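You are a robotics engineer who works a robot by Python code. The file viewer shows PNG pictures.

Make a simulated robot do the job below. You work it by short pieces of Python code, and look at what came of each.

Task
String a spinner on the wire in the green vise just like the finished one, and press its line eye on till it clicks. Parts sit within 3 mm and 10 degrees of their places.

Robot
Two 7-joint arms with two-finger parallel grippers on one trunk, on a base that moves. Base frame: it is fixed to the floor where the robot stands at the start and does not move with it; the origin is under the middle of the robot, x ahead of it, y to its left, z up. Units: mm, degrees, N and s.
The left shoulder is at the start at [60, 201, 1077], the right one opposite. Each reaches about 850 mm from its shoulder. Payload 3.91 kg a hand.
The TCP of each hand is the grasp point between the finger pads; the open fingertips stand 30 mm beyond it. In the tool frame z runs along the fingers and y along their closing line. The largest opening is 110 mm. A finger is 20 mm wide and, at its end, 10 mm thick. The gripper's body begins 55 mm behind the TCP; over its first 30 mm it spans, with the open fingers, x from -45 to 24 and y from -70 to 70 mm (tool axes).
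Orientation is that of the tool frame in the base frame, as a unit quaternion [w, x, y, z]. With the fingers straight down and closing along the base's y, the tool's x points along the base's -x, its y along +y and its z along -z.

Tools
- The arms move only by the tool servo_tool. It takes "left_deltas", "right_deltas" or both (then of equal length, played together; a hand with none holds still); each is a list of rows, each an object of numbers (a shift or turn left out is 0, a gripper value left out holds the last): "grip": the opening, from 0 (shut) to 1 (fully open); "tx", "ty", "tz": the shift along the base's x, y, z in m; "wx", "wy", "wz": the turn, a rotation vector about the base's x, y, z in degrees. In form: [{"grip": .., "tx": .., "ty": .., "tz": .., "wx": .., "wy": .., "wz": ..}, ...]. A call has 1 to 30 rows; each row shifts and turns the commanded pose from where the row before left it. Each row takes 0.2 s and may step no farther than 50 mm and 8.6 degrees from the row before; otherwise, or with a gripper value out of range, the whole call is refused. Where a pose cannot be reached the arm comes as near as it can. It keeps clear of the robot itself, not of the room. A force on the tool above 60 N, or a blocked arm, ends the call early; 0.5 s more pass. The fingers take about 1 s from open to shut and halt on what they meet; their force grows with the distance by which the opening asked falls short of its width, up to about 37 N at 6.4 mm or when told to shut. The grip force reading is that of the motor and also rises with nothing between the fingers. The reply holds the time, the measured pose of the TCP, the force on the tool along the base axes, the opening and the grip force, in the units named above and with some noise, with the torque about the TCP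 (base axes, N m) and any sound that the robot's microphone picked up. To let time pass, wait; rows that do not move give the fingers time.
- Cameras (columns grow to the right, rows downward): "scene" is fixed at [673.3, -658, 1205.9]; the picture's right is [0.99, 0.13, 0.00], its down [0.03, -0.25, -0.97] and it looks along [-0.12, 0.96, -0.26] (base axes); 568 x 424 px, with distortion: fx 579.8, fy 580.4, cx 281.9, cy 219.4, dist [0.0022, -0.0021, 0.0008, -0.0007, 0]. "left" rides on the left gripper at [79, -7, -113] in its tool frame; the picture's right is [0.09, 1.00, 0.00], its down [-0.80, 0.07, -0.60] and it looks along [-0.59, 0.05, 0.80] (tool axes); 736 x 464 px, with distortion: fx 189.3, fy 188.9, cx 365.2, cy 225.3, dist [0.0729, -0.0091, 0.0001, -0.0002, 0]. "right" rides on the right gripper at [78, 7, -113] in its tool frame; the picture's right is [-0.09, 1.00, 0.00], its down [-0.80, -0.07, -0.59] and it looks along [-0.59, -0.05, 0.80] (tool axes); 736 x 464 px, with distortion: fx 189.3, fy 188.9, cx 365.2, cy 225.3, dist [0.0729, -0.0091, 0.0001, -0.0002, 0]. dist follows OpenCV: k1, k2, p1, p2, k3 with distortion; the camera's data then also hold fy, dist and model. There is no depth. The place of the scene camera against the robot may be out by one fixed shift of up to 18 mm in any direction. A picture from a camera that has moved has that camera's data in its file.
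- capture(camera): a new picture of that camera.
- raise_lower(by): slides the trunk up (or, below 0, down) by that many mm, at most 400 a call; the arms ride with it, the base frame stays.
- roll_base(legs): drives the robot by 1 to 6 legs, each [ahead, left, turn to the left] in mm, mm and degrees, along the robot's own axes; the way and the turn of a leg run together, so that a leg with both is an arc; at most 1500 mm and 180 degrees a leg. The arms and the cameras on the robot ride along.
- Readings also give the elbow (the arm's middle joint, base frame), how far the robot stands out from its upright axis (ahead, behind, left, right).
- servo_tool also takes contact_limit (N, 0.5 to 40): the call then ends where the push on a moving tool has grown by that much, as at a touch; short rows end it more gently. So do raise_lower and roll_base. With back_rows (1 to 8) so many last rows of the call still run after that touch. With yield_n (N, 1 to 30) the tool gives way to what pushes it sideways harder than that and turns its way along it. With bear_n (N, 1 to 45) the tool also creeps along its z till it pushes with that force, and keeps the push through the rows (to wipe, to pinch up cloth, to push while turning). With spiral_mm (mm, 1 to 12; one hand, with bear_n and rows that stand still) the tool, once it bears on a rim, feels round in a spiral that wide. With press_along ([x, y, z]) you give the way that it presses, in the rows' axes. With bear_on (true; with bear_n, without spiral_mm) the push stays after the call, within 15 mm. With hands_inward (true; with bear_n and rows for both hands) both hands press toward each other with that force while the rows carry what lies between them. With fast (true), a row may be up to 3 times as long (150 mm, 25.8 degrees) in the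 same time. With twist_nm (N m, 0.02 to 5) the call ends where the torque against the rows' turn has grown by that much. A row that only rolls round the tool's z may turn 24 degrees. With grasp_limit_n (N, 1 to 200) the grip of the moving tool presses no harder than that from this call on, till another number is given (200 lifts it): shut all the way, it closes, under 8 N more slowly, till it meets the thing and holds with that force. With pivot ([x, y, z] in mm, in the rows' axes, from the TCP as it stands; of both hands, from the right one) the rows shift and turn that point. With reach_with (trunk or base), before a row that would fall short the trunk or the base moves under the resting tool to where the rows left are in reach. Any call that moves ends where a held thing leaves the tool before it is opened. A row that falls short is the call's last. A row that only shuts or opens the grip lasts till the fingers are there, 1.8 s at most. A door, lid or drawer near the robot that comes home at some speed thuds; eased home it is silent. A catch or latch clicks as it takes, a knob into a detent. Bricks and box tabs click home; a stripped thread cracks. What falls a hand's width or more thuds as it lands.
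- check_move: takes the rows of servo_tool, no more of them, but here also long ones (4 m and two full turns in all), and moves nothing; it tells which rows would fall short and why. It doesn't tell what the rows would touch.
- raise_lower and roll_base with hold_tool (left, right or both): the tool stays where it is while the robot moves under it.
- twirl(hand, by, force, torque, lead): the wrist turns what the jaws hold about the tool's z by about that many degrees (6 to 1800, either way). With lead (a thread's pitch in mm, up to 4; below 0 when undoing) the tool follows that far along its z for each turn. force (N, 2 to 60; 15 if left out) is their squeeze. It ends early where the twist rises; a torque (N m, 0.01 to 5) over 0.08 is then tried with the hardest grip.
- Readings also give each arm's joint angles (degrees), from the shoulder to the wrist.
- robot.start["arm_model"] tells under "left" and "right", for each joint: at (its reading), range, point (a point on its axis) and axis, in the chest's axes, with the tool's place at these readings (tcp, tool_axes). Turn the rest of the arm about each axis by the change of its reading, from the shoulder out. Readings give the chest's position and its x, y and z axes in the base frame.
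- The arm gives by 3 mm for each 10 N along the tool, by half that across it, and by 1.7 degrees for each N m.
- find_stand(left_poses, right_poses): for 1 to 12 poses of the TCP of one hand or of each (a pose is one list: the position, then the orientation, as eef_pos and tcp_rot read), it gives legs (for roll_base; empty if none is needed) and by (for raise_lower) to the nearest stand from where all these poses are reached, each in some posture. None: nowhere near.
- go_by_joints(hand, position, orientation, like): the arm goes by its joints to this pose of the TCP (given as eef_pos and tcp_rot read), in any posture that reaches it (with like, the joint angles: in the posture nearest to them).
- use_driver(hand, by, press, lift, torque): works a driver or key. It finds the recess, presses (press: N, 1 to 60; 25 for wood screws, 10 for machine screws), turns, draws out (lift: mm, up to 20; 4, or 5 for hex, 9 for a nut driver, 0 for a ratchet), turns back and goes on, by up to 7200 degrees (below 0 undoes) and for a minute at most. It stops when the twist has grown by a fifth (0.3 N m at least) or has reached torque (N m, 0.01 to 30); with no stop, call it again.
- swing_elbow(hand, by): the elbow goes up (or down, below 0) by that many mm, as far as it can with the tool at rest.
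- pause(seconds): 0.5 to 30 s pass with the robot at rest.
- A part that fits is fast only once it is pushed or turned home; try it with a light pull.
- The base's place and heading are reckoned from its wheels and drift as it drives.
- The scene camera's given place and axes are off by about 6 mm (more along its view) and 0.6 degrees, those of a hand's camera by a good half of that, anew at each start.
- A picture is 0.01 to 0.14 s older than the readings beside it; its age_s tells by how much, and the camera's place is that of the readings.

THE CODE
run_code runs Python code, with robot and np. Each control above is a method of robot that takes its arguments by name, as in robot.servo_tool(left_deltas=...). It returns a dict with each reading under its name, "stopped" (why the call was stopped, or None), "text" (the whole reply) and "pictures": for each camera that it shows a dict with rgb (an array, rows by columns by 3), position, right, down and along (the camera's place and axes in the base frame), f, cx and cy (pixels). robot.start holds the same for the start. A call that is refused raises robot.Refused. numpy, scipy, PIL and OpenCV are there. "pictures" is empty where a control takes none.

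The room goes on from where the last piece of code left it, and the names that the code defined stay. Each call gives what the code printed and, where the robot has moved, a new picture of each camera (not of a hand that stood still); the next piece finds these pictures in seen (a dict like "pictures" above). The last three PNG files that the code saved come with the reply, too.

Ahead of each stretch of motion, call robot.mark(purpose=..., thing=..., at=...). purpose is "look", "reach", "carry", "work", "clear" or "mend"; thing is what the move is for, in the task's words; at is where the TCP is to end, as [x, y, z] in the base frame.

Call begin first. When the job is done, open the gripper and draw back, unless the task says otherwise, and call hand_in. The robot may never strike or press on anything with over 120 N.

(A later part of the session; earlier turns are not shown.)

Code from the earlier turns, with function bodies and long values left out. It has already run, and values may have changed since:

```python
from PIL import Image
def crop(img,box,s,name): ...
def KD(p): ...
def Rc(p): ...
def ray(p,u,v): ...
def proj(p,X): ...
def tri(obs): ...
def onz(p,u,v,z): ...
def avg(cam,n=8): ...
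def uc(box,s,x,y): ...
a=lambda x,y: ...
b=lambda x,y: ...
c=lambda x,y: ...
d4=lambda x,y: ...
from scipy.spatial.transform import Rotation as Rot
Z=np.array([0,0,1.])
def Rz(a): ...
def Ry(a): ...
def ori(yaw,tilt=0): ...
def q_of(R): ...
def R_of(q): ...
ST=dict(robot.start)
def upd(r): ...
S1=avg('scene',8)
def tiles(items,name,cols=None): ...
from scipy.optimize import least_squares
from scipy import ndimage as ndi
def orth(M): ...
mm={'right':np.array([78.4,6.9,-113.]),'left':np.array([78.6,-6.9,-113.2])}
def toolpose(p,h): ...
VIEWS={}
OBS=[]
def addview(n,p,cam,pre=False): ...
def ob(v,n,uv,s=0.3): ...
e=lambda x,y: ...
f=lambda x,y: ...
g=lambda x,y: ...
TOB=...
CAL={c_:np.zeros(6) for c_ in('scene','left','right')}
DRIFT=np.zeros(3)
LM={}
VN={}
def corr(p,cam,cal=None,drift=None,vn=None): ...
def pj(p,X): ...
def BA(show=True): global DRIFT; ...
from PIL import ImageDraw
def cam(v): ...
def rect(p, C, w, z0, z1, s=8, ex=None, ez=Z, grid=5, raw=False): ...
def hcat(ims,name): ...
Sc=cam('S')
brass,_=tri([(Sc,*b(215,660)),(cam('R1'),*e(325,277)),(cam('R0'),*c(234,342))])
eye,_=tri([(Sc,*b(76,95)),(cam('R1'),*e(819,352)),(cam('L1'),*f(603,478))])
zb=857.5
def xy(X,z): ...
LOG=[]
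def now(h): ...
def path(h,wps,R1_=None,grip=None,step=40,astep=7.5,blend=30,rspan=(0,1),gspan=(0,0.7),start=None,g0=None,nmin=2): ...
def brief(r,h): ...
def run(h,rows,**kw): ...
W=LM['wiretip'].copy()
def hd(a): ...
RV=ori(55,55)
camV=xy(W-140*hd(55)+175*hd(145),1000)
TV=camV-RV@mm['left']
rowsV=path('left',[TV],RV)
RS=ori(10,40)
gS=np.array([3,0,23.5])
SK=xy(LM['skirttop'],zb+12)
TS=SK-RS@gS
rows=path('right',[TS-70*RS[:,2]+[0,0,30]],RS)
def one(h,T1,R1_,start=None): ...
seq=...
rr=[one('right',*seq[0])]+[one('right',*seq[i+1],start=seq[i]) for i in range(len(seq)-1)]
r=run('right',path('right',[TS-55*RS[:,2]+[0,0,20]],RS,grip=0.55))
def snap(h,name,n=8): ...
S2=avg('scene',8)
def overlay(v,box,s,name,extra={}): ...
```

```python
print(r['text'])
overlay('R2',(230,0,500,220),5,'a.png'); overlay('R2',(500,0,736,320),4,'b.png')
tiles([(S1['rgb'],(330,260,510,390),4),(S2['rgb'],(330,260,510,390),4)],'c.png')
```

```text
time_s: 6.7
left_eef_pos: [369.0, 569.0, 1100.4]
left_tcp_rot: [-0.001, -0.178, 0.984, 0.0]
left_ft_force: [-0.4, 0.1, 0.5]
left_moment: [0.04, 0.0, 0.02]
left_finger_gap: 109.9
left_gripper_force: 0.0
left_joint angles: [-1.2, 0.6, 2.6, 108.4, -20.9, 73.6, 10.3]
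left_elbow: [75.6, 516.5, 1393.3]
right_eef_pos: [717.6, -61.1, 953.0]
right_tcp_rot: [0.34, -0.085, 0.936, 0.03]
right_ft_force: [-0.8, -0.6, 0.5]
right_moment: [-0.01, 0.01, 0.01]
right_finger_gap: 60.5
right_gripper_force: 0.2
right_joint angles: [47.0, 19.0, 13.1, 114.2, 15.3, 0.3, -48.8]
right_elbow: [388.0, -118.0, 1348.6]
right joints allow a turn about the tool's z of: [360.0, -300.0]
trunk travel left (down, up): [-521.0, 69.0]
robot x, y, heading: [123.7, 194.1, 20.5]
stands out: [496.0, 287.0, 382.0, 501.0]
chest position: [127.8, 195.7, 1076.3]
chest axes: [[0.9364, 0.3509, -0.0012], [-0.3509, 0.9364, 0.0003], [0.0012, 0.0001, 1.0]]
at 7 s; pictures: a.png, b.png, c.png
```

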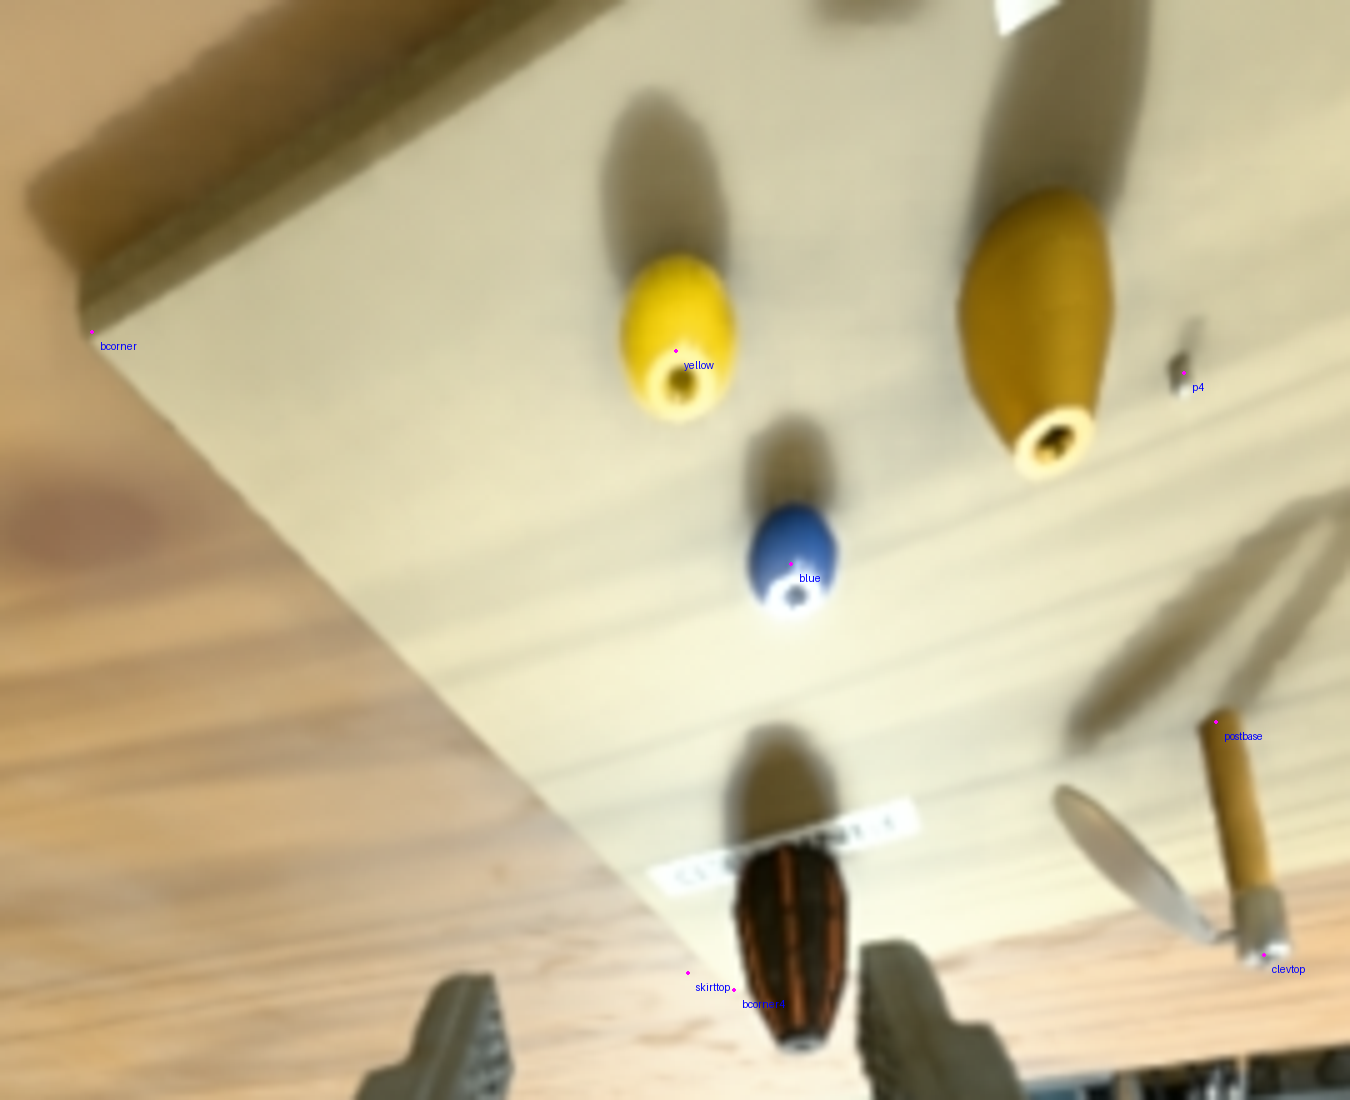

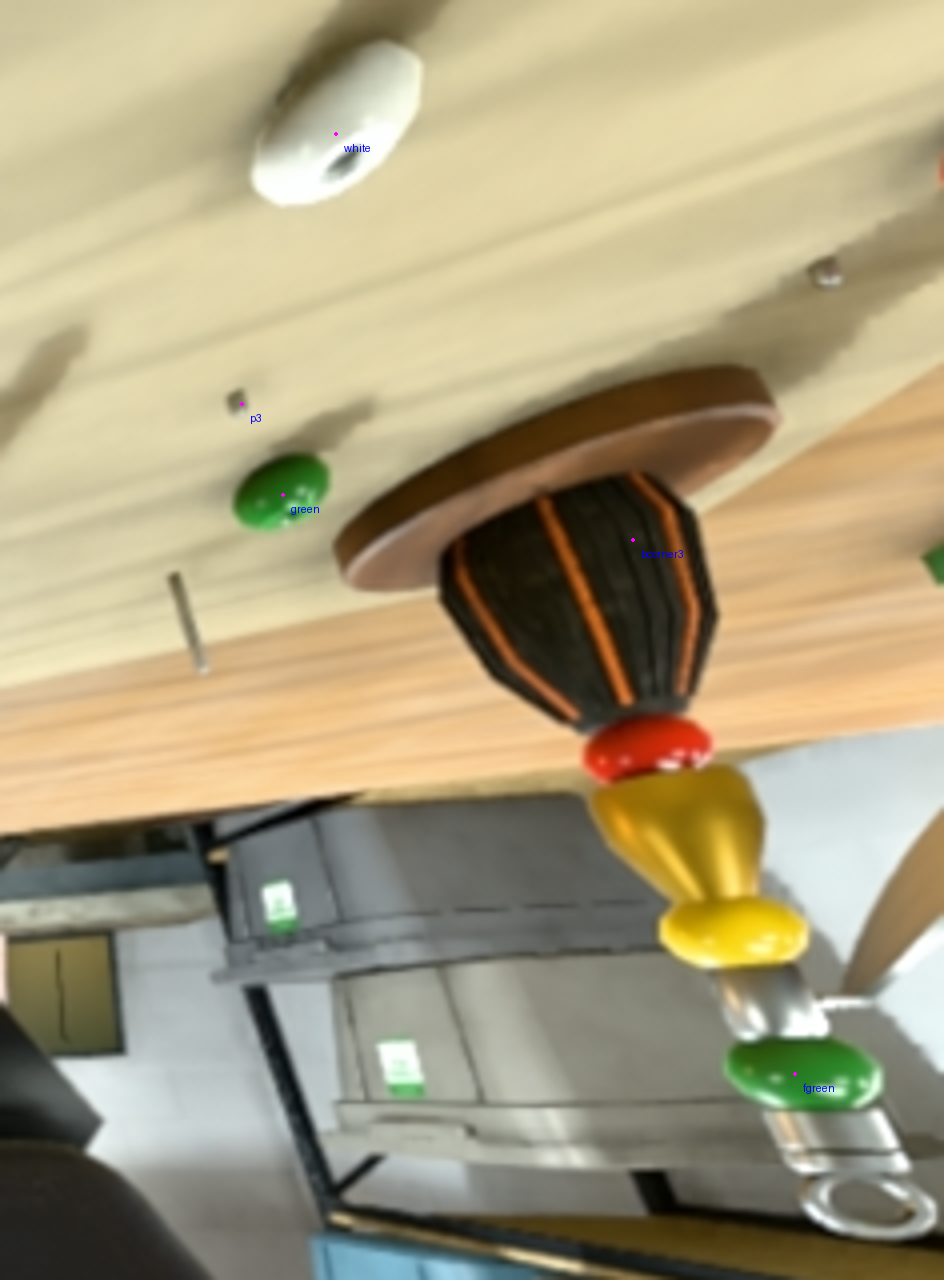

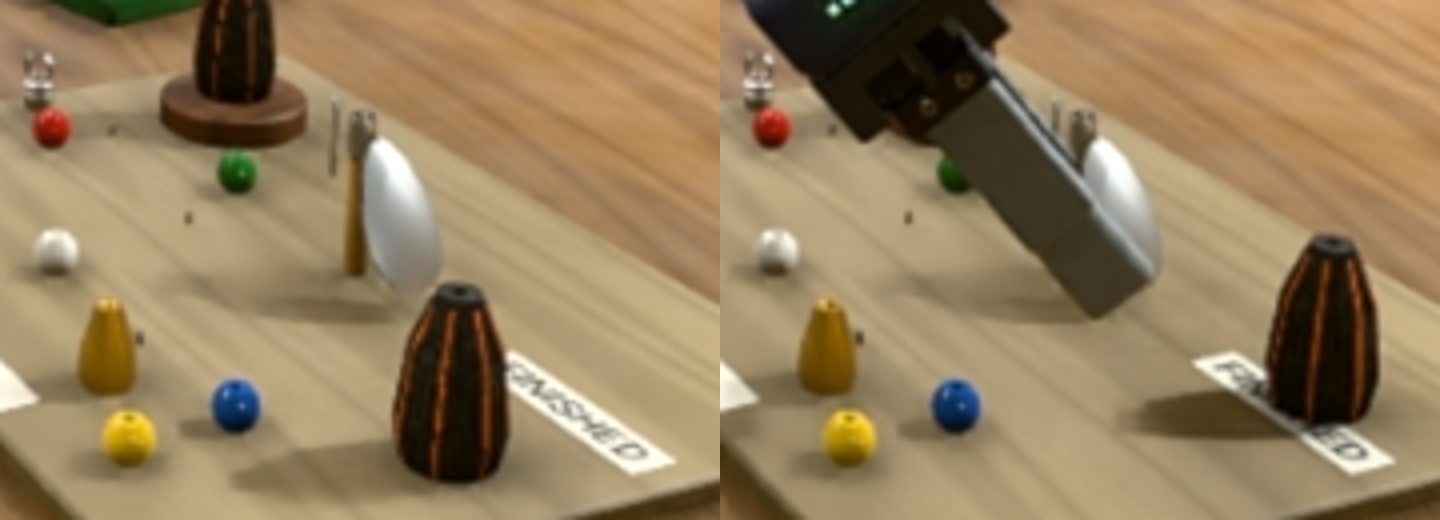

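```python
bz=np.linspace(-6.3,6.3,15)
PROF={'bead':np.c_[np.sqrt(7.1**2-bz**2),bz],
 'skirt':np.array([[12.4,-12],[15.5,0],[12.4,22],[6,40.]]),
 'brass':np.array([[7,-7],[8,-4],[8.5,0],[8.1,4],[7.0,9],[5.4,14.5],[3.5,20.]]),
 'clevis':np.array([[4,-6.7],[4,6.7]]),'eye':np.array([[5.3,-5.5],[5.3,5.5]])}
def outline(p,kind,C,ax=Z,n=72):
    pr=PROF[kind]; ax=ax/np.linalg.norm(ax); e1=np.cross(ax,[0,1,0]); e1/=np.linalg.norm(e1); e2=np.cross(ax,e1); t=np.linspace(0,2*np.pi,90,endpoint=False)
    X=(C+pr[:,1,None,None]*ax+pr[:,0,None,None]*(np.cos(t)[:,None]*e1+np.sin(t)[:,None]*e2)).reshape(-1,3)
    o=p['position']; d=C-o; D=np.linalg.norm(d); d=d/D; ex=np.cross(d,Z); ex/=np.linalg.norm(ex); ey=np.cross(ex,d)
    Q=X-o; Q=Q/(Q@d)[:,None]*D; q=np.c_[Q@ex,Q@ey]
    from scipy.spatial import ConvexHull
    H=q[ConvexHull(q).vertices]; H=np.r_[H,H[:1]]; s=np.r_[0,np.cumsum(np.linalg.norm(np.diff(H,axis=0),axis=1))]
    def at(ss): ss=ss%s[-1]; return np.c_[np.interp(ss,s,H[:,0]),np.interp(ss,s,H[:,1])]
    ss=np.linspace(0,s[-1],n,endpoint=False); q=at(ss); tg=at(ss+.2)-at(ss-.2); nr=np.c_[tg[:,1],-tg[:,0]]; nr/=np.linalg.norm(nr,axis=1)[:,None]
    return q,nr,ex,ey,D
def samp(p,X):
    uv=pj(p,X)
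    if 'spl' not in p: 
        src=p.get('rgbf',p['rgb']).astype(float); p['spl']=[ndi.spline_filter(src[...,k],3,mode='nearest') for k in range(3)]
    return np.stack([ndi.map_coordinates(p['spl'][k],[uv[...,1],uv[...,0]],order=3,mode='nearest',prefilter=False) for k in range(3)],-1)
def fitsil(p,kind,C,ax=Z,sel=None,rng=2.5,w=14,s=10,bias=True):
    C=np.array(C,float)
    for it,rg in enumerate([rng,rng*.7,rng*.55]):
        q,nr,ex,ey,D=outline(p,kind,C,ax)
        if sel is not None: m=sel(q); q=q[m]; nr=nr[m]
        t=np.arange(-rg,rg+.01,.05); Q=q[:,None,:]+t[None,:,None]*nr[:,None,:]
        I=samp(p,C+Q[...,:1]*ex+Q[...,1:]*ey); G=np.linalg.norm(np.gradient(I,axis=1),axis=2); k=G.argmax(1); off=t[k]; gw=G.max(1)*((k>0)&(k<len(t)-1)); gw=np.sqrt(np.minimum(gw/np.percentile(gw,60),1))
        sol=least_squares(lambda x:np.r_[gw*(nr@x[:2]+x[2]-off),x[2]*(0.3 if bias else 30)],np.zeros(3),loss='cauchy',f_scale=max(.15,.25*D/p['f'])).x
        E=q+off[:,None]*nr-sol[:2]; C=C+sol[0]*ex+sol[1]*ey
    q0=outline(p,kind,C,ax)[0]; z0=int(q0[:,1].min()-6); z1=int(q0[:,1].max()+7); w=max(w,int(np.abs(q0[:,0]).max()+6))
    im=rect(p,C,w,z0,z1,s,ex=ex,ez=ey); dr=ImageDraw.Draw(im)
    for (x,y),(x2,y2) in zip(q,E): dr.point([((x+w)*s,(z1-y)*s)],fill=(255,255,255)); dr.ellipse([(x2+w)*s-1,(z1-y2)*s-1,(x2+w)*s+1,(z1-y2)*s+1],fill=(255,0,255))
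    return C,pj(p,C),sol[2],im
def setob(v,n,uv,s=0.2):
    OBS[:]=[o for o in OBS if not(o[0]==v and o[1]==n)]; ob(v,n,uv,s)
def scene_of(p): return corr(p,'scene')
h5=lambda x,y:uc((230,0),5,x,y); h4=lambda x,y:uc((500,0),4,x,y)
LM['brass']=xy(brass,zb+7)
sk,_=tri([(cam('R2'),*h5(801,1045)),(cam('S'),*uc((330,260),4,1331-720,243))]); print(sk,_); LM['skirt']=sk-[0,0,40]
ims=[]
for v,pp,names in (('R2',cam('R2'),['yellow','blue','white','green','fgreen','brass','skirt']),('S',cam('S'),['yellow','blue','red','green','brass']),('S',scene_of(S2),['skirt'])):
    for n in names:
        C,uv,bi,im=fitsil(pp,n if n in PROF else 'bead',LM[n],s=7,w=12); print(v,n,C-LM[n],uv,round(bi,2)); ims.append(im); setob(v,n,uv,0.2 if v=='S' else 0.3)
hcat(ims[:7],'a.png'); hcat(ims[7:],'b.png')
for k,xy_ in dict(bcorner=(84,340),p4=(1181,376),clevtop=(1264,955),postbase=(1219,720)).items(): setob('R2',k,h5(*xy_),0.6)
setob('R2','p3',h4(238,404),.5)
k4=lambda x,y:uc((280,120),4,x,y)
TOB+=[('R2','R2',(10,-30.25,30),k4(194,299),.4),('R2','R2',(10,30.25,30),k4(489,275),.4),('R2','R2',(-10,-30.25,30),k4(212,378),.4),('R2','R2',(-10,30.25,30),k4(485,356),.4)]
BA()
```

```text
[813.02 -15.13 909.52] [np.float64(0.16306306694044848), np.float64(0.16306306694052816)]
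R2 yellow [-0.93  0.21 -0.69] [365.09  67.09] -0.07
R2 blue [-0.42  0.03 -0.42] [387.84 111.46] -0.08
R2 white [-0.17 -0.4  -0.54] [582.96  31.87] 0.25
R2 green [-0.01 -0.51 -0.89] [569.45 122.3 ] -0.04
R2 fgreen [-0.53  0.27 -0.29] [699.68 267.7 ] 0.13
R2 brass [-0.87  0.2  -0.53] [436.19  60.99] 0.2
R2 skirt [0.28 0.49 0.82] [387.6  181.25] 0.27
S yellow [-0.28 -0.2  -0.37] [361.71 369.26] 0.51
S blue [-0.15 -0.19 -0.37] [388.45 361.22] -0.02
S red [-0.14 -0.35 -0.87] [342.31 292.03] -0.11
S green [-0.01 -0.36 -0.84] [388.71 303.04] -0.1
S brass [-0.4  -0.14 -0.27] [356.31 350.59] 0.09
S skirt [0.55 0.16 0.56] [479.86 351.53] 0.48
S rms 0.22 []
R0 rms 0.25 []
L0 rms 0.50 []
R1 rms 0.25 [('skirttop', [-0.0, 0.8])]
L1 rms 0.17 []
R2 rms 0.17 []
tool L1 L1 (-10, -55, 30) [0.29 0.84]
tool L1 L1 (10, 55, 30) [ 0.2  -0.78]
tool R2 R2 (10, 30.25, 30) [-0.72 -0.15]
{'scene': array([-8.96,  8.53,  8.55,  0.17, -0.01, -0.25]), 'left': array([ 0.74,  1.63,  1.88,  0.01,  0.19, -0.02]), 'right': array([-0.97, -1.26, -1.68,  0.08, -0.26, -0.17])} [-1.04  0.14 -0.48]
{'L0': array([ 0.17, -0.07, -0.01, -0.01, -0.02, -0.01]), 'R1': array([ 0.21,  0.1 , -0.02, -0.  , -0.1 ,  0.01]), 'L1': array([-0.17, -0.12, -0.05, -0.01,  0.03, -0.02]), 'R2': array([-0.01,  0.01,  0.07,  0.01,  0.03, -0.  ])}
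bcorner [ 689.76 -134.41  855.58]
bcorner2 [527.87 150.93 857.12]
bcorner3 [744.68 271.18 853.68]
bcorner4 [904.08 -13.43 856.84]
blue [707.72 -39.01 863.67]
brass [670.77 -17.68 863.58]
clevtop [750.78  64.94 913.26]
fgreen [717.49 193.38 995.27]
green [716.23 129.59 864.36]
p1 [599.46 152.76 859.81]
p2 [626.34 104.72 859.47]
p3 [698.4   99.05 860.24]
p4 [680.76   8.96 859.41]
postbase [751.57  65.86 858.41]
red [649.3  163.47 864.32]
skirt [813.94 -14.49 869.81]
skirttop [765.55 -50.9  908.87]
tc [353.95 489.85 846.76]
vc2 [672.63 318.84 861.66]
visecorner [602.56 397.58 863.39]
white [653.74  56.52 864.57]
wirebase [677.65 392.07 889.75]
wiretip [ 677.79  391.52 1029.09]
yellow [676.84 -60.81 863.41]
at 7 s; pictures: a.png, b.png
```

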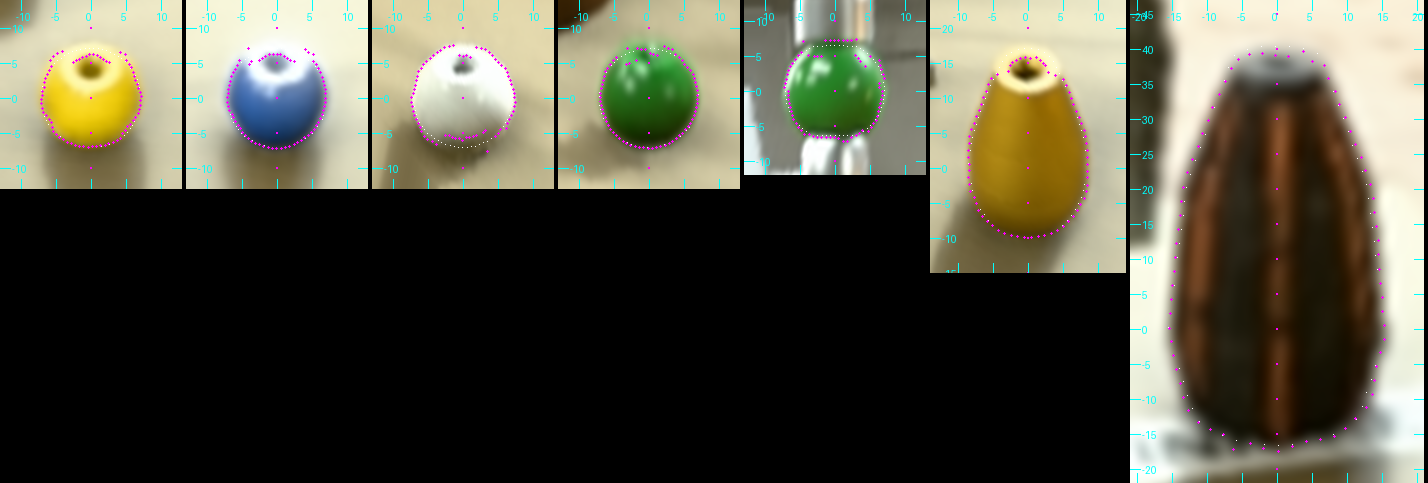

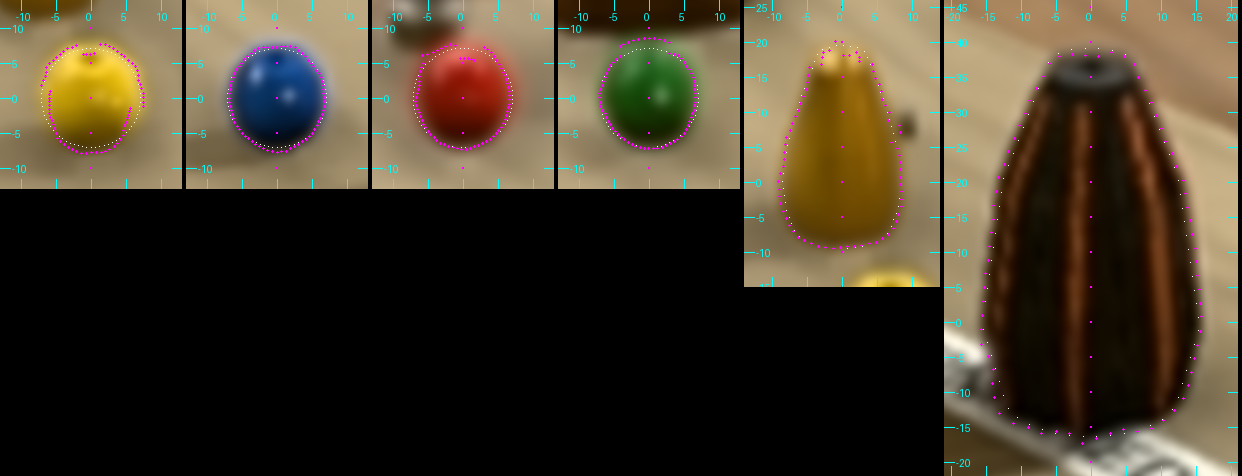

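```python
RS=ori(25,40); TS=LM['skirt']-RS@gS
robot.mark(purpose='reach',thing='skirt of the spinner',at=TS.tolist())
r=run('right',path('right',[TS-22*RS[:,2]-20*hd(25)+[0,0,25],TS-14*RS[:,2]],RS,grip=0.47))
R3=snap('right','R3'); S3=avg('scene',8)
def autoobs(v,names,name='b.png',s=7):
    ims=[];pp=cam(v)
    for n in names:
        C,uv,bi,im=fitsil(pp,n if n in PROF else 'bead',LM[n],s=s,w=12); print(v,n,C-LM[n],uv,round(bi,2)); ims.append(im); setob(v,n,uv,0.3)
    hcat(ims,name)
overlay('R3',(260,0,736,300),3,'a.png')
autoobs('R3',['skirt'])
crop(S3['rgb'],(400,280,530,390),8,'c.png')
```

```text
{'stopped': None, 'time_s': 8.0, 'right_eef_pos': [795.7, -24.1, 901.8], 'right_tcp_rot': [0.333, -0.201, 0.918, 0.074], 'right_ft_force': [1.1, -0.1, -0.3], 'right_moment': [0.0, -0.01, 0.02], 'right_finger_gap': 51.7, 'right_gripper_force': 0.0, 'right_joint angles': [46.6, 36.4, 17.8, 96.0, 8.7, 7.8, -55.7], 'right_elbow': [459.7, -141.0, 1282.1], "right joints allow a turn about the tool's z of": [280.0, -180.0], 'chest position': [128.1, 195.6, 1076.3]}
  T [794.93 -24.   902.34] z [0.5847, 0.2702, -0.7649] yaw 24.61
R3 skirt [ 0.43 -0.12  0.81] [365.3  193.26] 0.28
at 8 s; pictures: scene, right, a.png, b.png, c.png
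```

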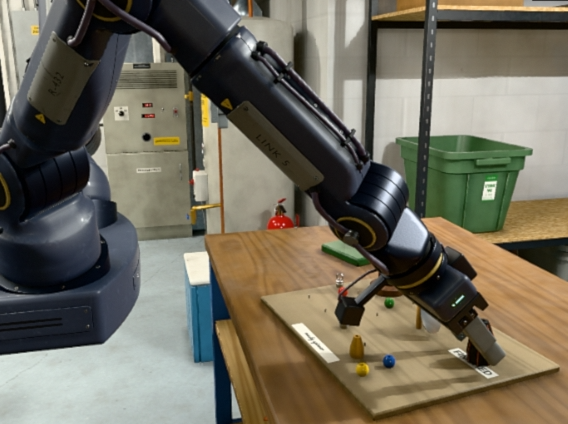

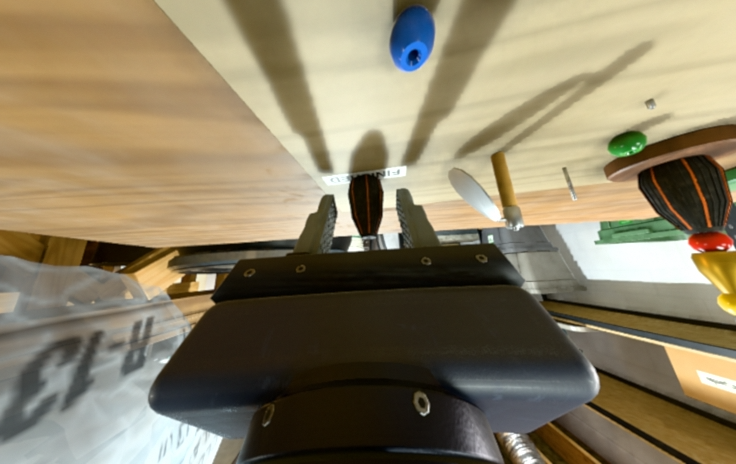

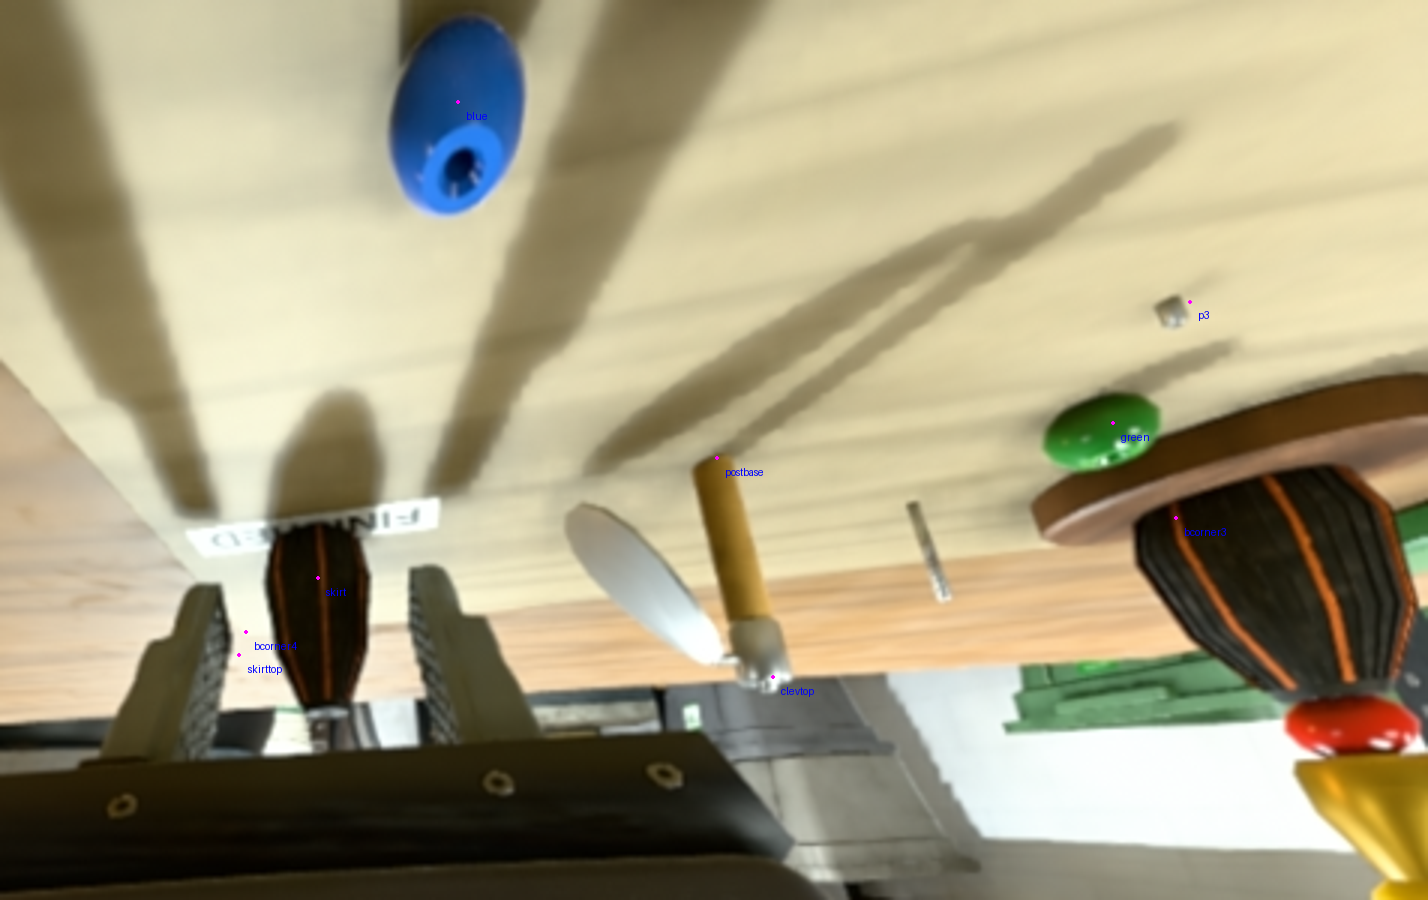

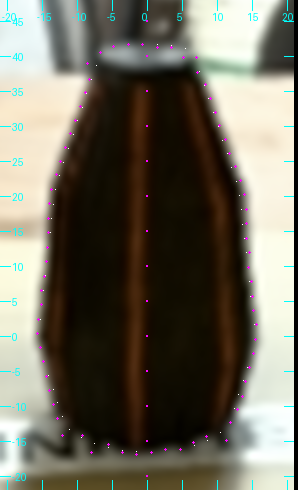

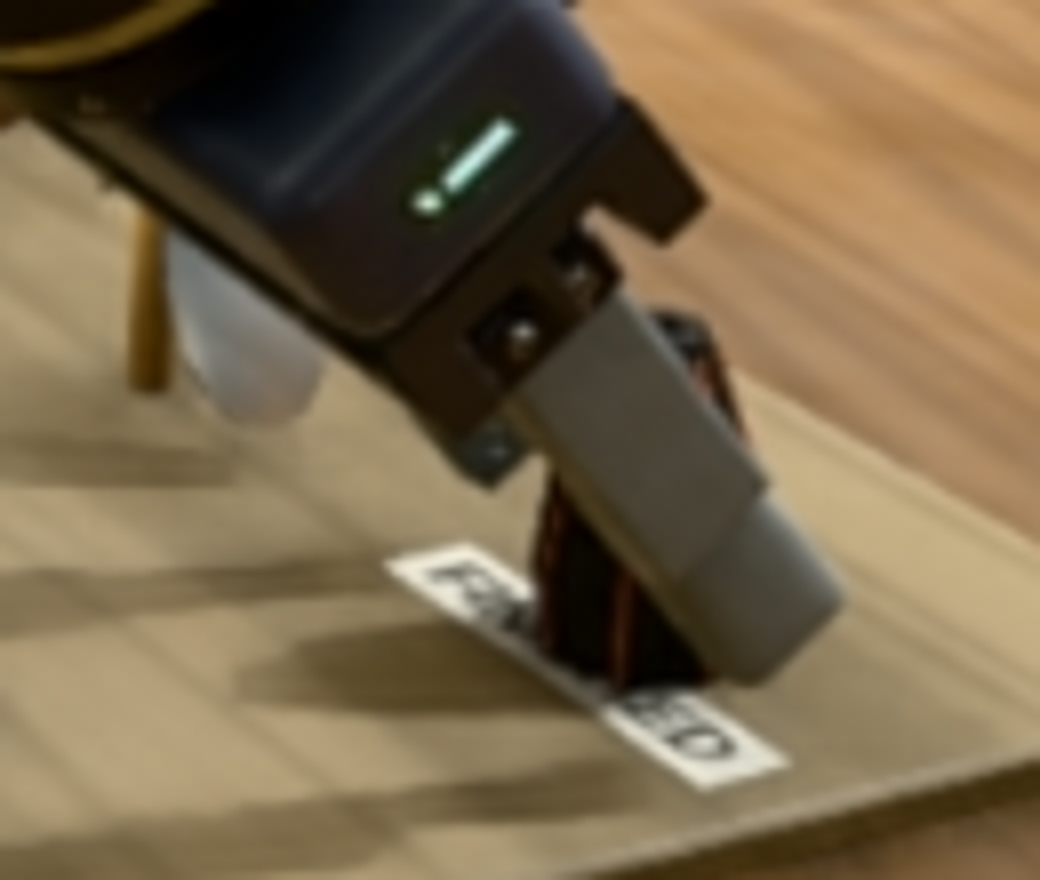

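```python
autoobs('R3',['blue','green'],s=14)
k3=lambda x,y:uc((260,0),3,x,y)
setob('R3','p3',k3(1172,312),.6); setob('R3','clevtop',k3(766,681),.6); setob('R3','postbase',k3(716,464),.8)
BA(False); print(CAL,VN['R3'],{n:LM[n] for n in('skirt','clevtop','blue','green','red','wiretip')})
TS=LM['skirt']-RS@gS
r=run('right',path('right',[TS],RS,step=5),contact_limit=4)
if not r['stopped']:
    r=run('right',[{'grip':0.0}],grasp_limit_n=16)
R4=snap('right','R4'); S4=avg('scene',8)
def intool(v,X):
    T,R=toolpose(VIEWS[v]['p'],VIEWS[v]['cam']); return R.T@(X-T)
C,uv,bi,im=fitsil(cam('R4'),'skirt',LM['skirt'],sel=lambda q:(q[:,1]<-8)|(q[:,1]>20)); print(C-LM['skirt'],intool('R4',C),uv); im.save('a.png')
crop(S4['rgb'],(400,280,530,390),8,'c.png')
```

```text
R3 blue [1.3  0.46 0.89] [411.32  41.1 ] 0.0
R3 green [ 1.81 -0.22  0.54] [625.82 143.01] -0.03
{'scene': array([-8.49,  9.06,  7.99,  0.14, -0.01, -0.14]), 'left': array([0.63, 1.46, 1.84, 0.08, 0.15, 0.01]), 'right': array([-1.14, -1.52, -1.77,  0.17, -0.32, -0.16])} [-0.74 -0.4  -0.07 -0.01  0.01  0.06] {'skirt': array([814.92, -14.26, 869.93]), 'clevtop': array([751.58,  65.26, 913.55]), 'blue': array([708.64, -38.66, 863.55]), 'green': array([717.16, 130.08, 864.35]), 'red': array([650.07, 163.89, 864.28]), 'wiretip': array([ 678.21,  392.09, 1029.44])}
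{'stopped': None, 'time_s': 9.3, 'right_eef_pos': [803.1, -19.0, 889.3], 'right_tcp_rot': [0.333, -0.203, 0.918, 0.075], 'right_ft_force': [-0.2, -0.8, -0.1], 'right_moment': [-0.01, 0.01, -0.01], 'right_finger_gap': 51.7, 'right_gripper_force': 0.0, 'right_joint angles': [45.8, 39.0, 17.4, 94.1, 8.3, 7.3, -55.8], 'right_elbow': [471.9, -138.3, 1271.0], "right joints allow a turn about the tool's z of": [280.0, -180.0], 'chest position': [128.2, 195.6, 1076.3]}
  T [802.36 -18.81 888.23] z [0.5815, 0.2728, -0.7664] yaw 24.95
{'stopped': None, 'time_s': 11.2, 'right_eef_pos': [803.6, -18.0, 889.0], 'right_tcp_rot': [0.331, -0.204, 0.918, 0.074], 'right_ft_force': [0.0, 0.2, 0.3], 'right_mean force': [-0.02, -0.03, -0.16], 'right_moment': [0.0, 0.04, 0.03], 'right_finger_gap': 31.7, 'right_gripper_force': 14.3, 'right_joint angles': [45.3, 39.0, 16.8, 94.2, 8.3, 7.2, -55.5], 'right_elbow': [475.7, -135.8, 1270.8], "right joints allow a turn about the tool's z of": [280.0, -180.0], 'chest position': [128.2, 195.6, 1076.3]}
  T [803.67 -18.8  888.5 ] z [0.5797, 0.2706, -0.7686] yaw 24.95
[-0.6   0.45 -1.04] [ 3.51  0.02 22.6 ] [365.08 202.48]
at 11 s; pictures: scene, right, b.png, a.png, c.png
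```

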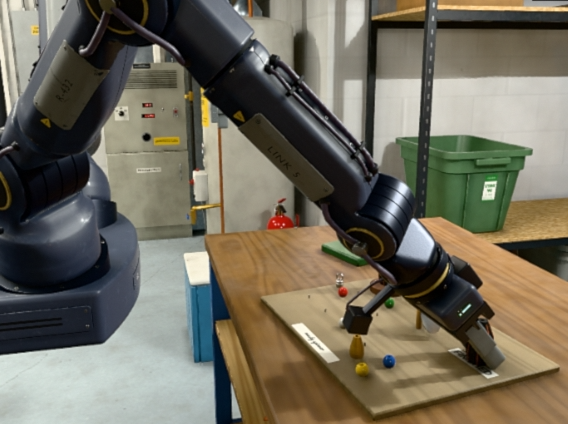

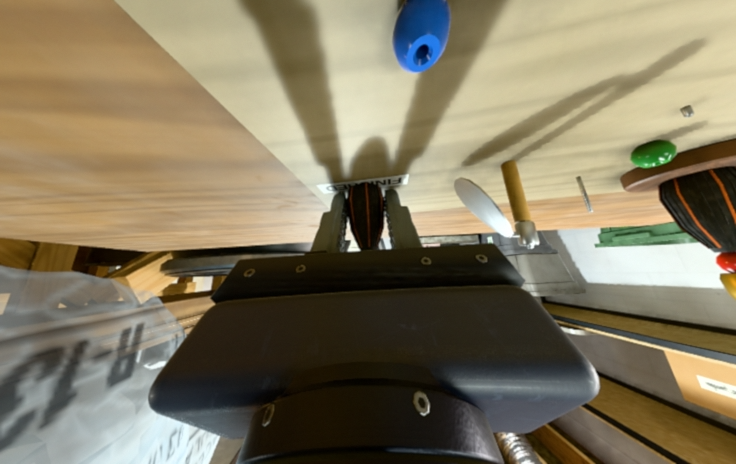

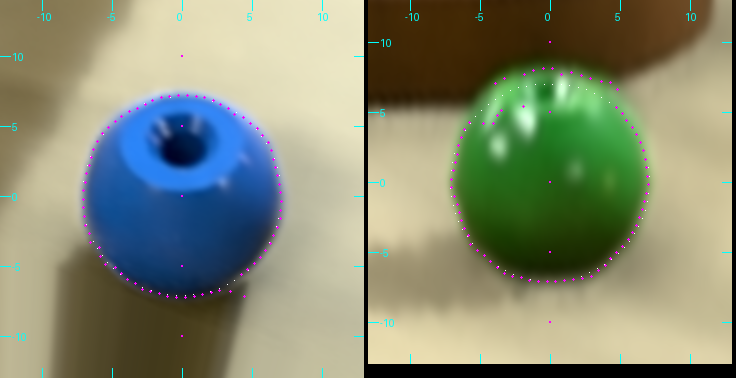

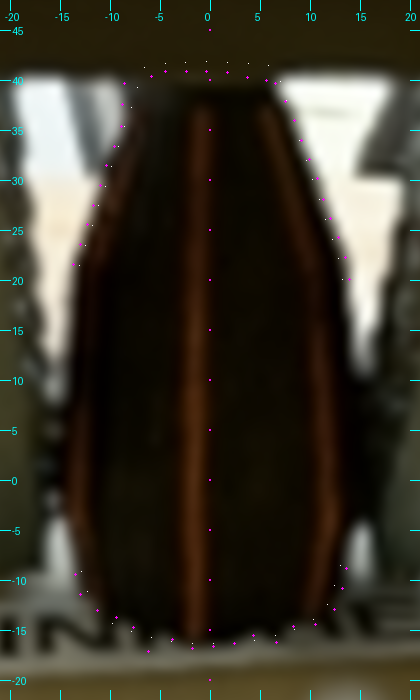

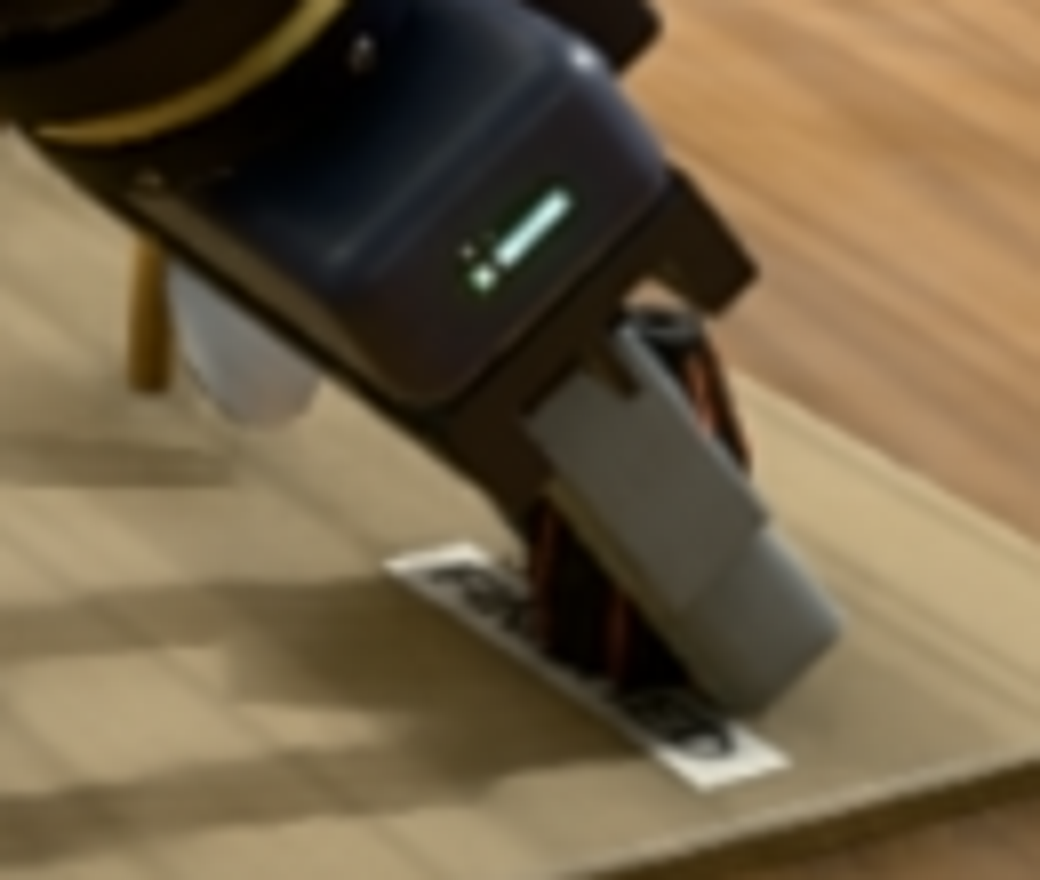

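```python
bz=np.linspace(-6.8,6.8,15); PROF['bead']=np.c_[7.05*np.sqrt(1-(bz/8.6)**2),bz]
robot.mark(purpose='look',thing='wire in the green vise',at=TV.tolist())
rows=path('left',[TV],RV); print(robot.check_move(left_deltas=rows)['text'])
r=run('left',rows)
L2=snap('left','L2',12)
overlay('L2',(0,0,300,464),3,'a.png')
rect(cam('L2'),LM['wirebase'],25,-15,165,6).save('b.png')
```

```text
every row is in reach
{'stopped': None, 'time_s': 14.6, 'left_eef_pos': [525.7, 495.3, 1000.1], 'left_tcp_rot': [0.408, -0.408, 0.789, 0.211], 'left_ft_force': [0.3, 1.4, -0.5], 'left_moment': [0.02, 0.01, 0.02], 'left_finger_gap': 109.9, 'left_gripper_force': 0.1, 'left_joint angles': [-27.5, 36.2, 2.8, 120.8, -97.1, 64.1, 137.0], 'left_elbow': [277.2, 475.3, 1364.2], "left joints allow a turn about the tool's z of": [310.0, -30.0], 'chest position': [128.6, 195.5, 1077.0]}
  T [525.16 494.85 999.31] z [0.4712, 0.6677, -0.5763] yaw 54.77
at 15 s; pictures: scene, left, a.png, b.png
```

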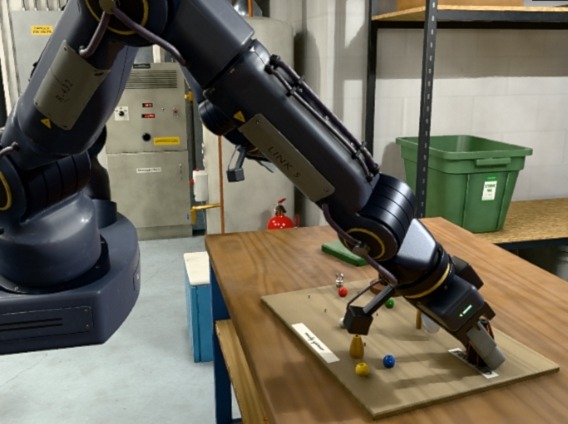

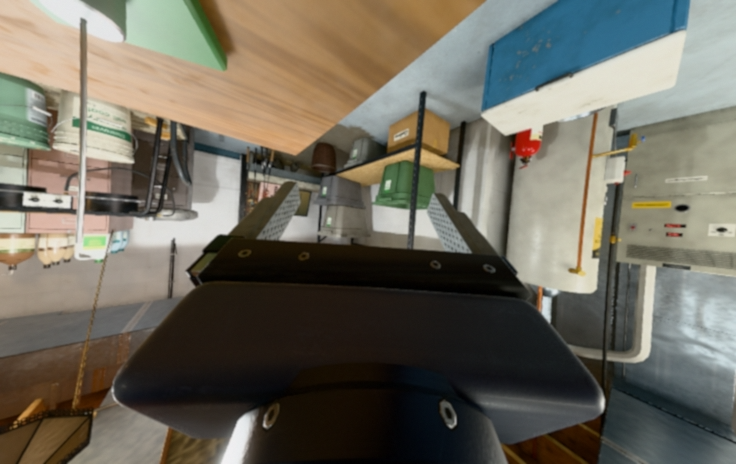

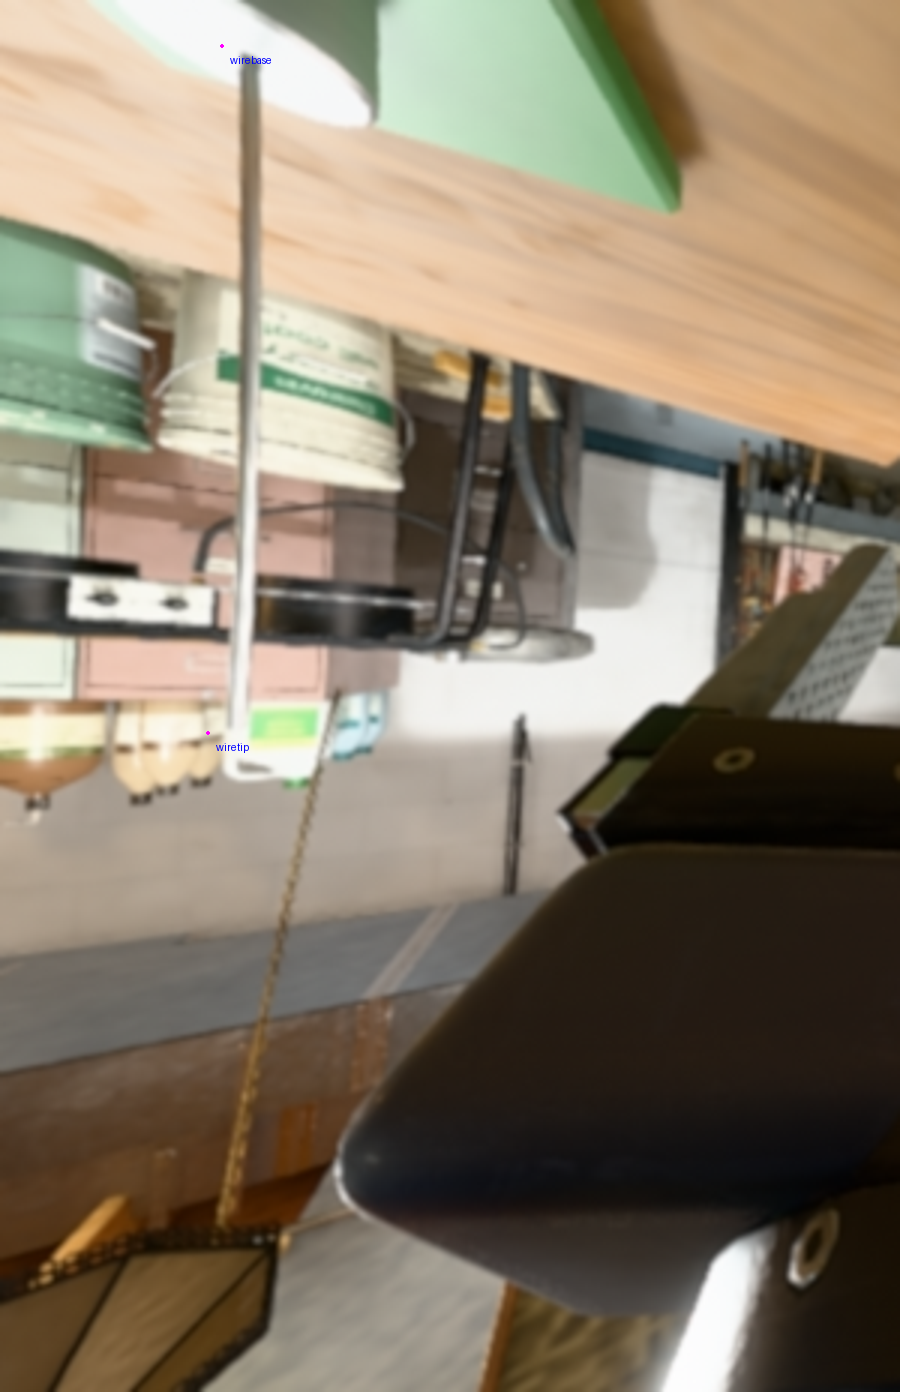

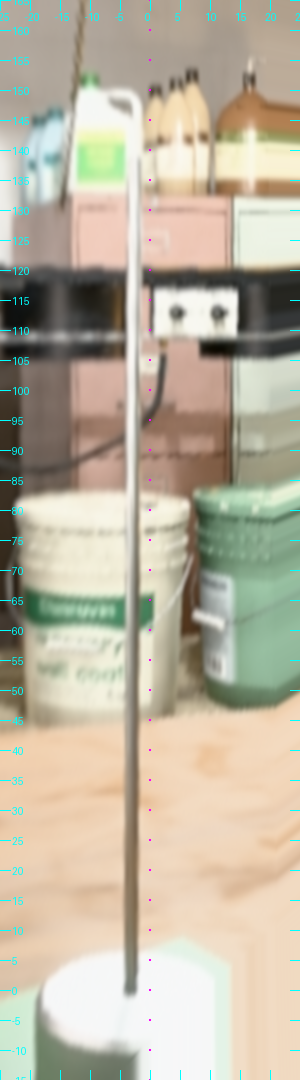

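```python
pL=cam('L2')
def uvrect(p,C,x,z):
    d=np.array(C)-p['position']; ex=np.cross(d,Z); ex/=np.linalg.norm(ex); return pj(p,C+x*ex+z*Z)
def wire_x(p,C,z0,z1,w=6,hw=1.0):
    # centre of the wire (two edges 2*hw apart) in the upright plane through C, between heights z0 and z1
    im,xs,zs,ex=rect(p,C,w,z0,z1,10,raw=True); pr=im.mean(0); G=np.linalg.norm(np.gradient(pr,axis=0),axis=1)
    best=None
    for k in range(int(hw*20*.8),int(hw*20*1.25)+1):
        sc=np.sqrt(G[:-k]*G[k:]); i=sc.argmax()
        if best is None or sc[i]>best[0]: best=(sc[i],(xs[i]+xs[i+k])/2,k/10)
    return round(best[1],2),best[2],round(best[0],1)
for z0,z1 in((1,5),(10,20),(25,40),(60,65),(88,98),(110,118),(122,131)): print(z0,wire_x(pL,LM['wirebase'],z0,z1))
hcat([rect(pL,LM['wirebase'],12,115,155,20),rect(pL,LM['wirebase'],20,-15,25,20)],'a.png')
```

```text
1 (np.float64(-3.1), 2.1, np.float64(29.1))
10 (np.float64(-3.1), 2.3, np.float64(23.0))
25 (np.float64(-3.0), 2.3, np.float64(20.4))
60 (np.float64(-3.35), 1.6, np.float64(15.8))
88 (np.float64(-3.25), 1.6, np.float64(22.8))
110 (np.float64(-3.15), 1.6, np.float64(27.0))
122 (np.float64(-2.85), 1.6, np.float64(10.1))
at 15 s; pictures: a.png
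```

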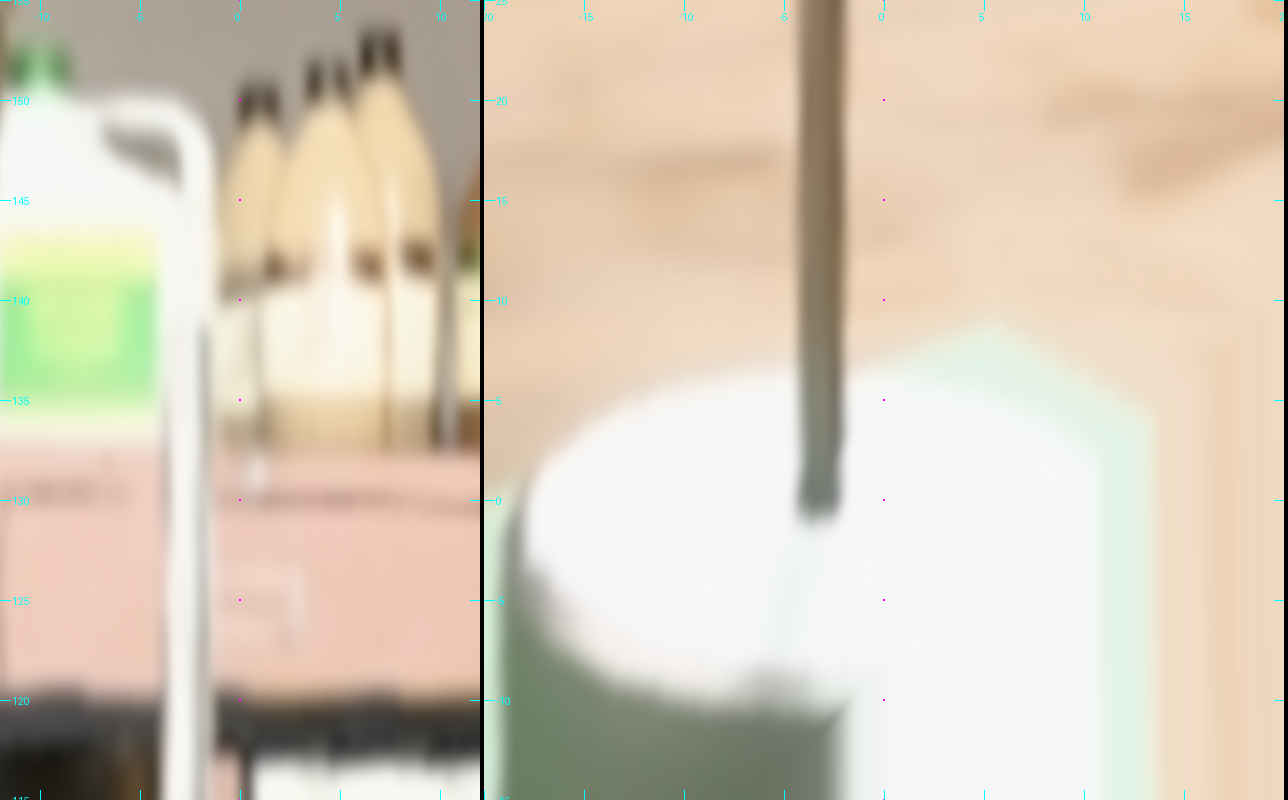

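```python
wb=LM['wirebase'].copy()
setob('L2','wirebase',uvrect(pL,wb,-3.2,-0.5),0.7); setob('L2','wiretip',uvrect(pL,wb,-2.6,139.7),0.7); setob('L2','visecorner',uc((0,0),3,676,214),1.5)
BA(False); print(CAL,VN['L2'],LM['wirebase'],LM['wiretip'])
W=xy((LM['wirebase']+LM['wiretip'])/2,LM['wiretip'][2])
gS=np.array([3.0,0,22.7]); RW=ori(55,39.8); TW=W+[0,0,22]-RW@gS
robot.mark(purpose='carry',thing='skirt of the spinner',at=(xy(W,902)-RW@gS).tolist())
T,R=now('right')
rows=path('right',[T+[0,0,110],[775,90,1092],xy(TW,1088)+[10,-30,0],TW],RW,rspan=(.15,.92),blend=60)
print(len(rows),robot.check_move(right_deltas=rows)['text'])
r=run('right',rows)
R5=snap('right','R5'); L3=snap('left','L3'); S5=avg('scene',8)
hcat([rect(cam('L3'),W,28,-40,70,8),rect(cam('R5'),W,28,-40,70,8),rect(scene_of(S5),W,28,-40,70,8)],'a.png')
overlay('R5',(260,0,480,270),4,'b.png')
```

```text
{'scene': array([-9.22, 10.16,  7.73,  0.07, -0.07, -0.07]), 'left': array([ 0.41,  1.81,  1.42, -0.03,  0.08,  0.05]), 'right': array([-1.15, -1.63, -1.88,  0.21, -0.33, -0.18])} [-0.04 -1.42 -0.3  -0.06  0.01 -0.03] [678.3  393.72 889.57] [ 678.31  393.6  1029.58]
19 every row is in reach
{'stopped': None, 'time_s': 18.8, 'right_eef_pos': [671.4, 383.9, 1069.8], 'right_tcp_rot': [0.3, -0.434, 0.834, 0.159], 'right_ft_force': [0.6, 0.1, -0.5], 'right_moment': [0.02, 0.02, 0.01], 'right_finger_gap': 31.7, 'right_gripper_force': 14.4, 'right_joint angles': [-20.9, 32.6, 0.2, 92.8, -16.6, 24.0, -6.0], 'right_elbow': [425.6, 52.6, 1364.8], "right joints allow a turn about the tool's z of": [240.0, -200.0], 'chest position': [128.3, 197.3, 1075.3]}
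  T [ 671.81  385.02 1069.4 ] z [0.3626, 0.5274, -0.7684] yaw 55.04
at 19 s; pictures: scene, right, a.png, b.png
```

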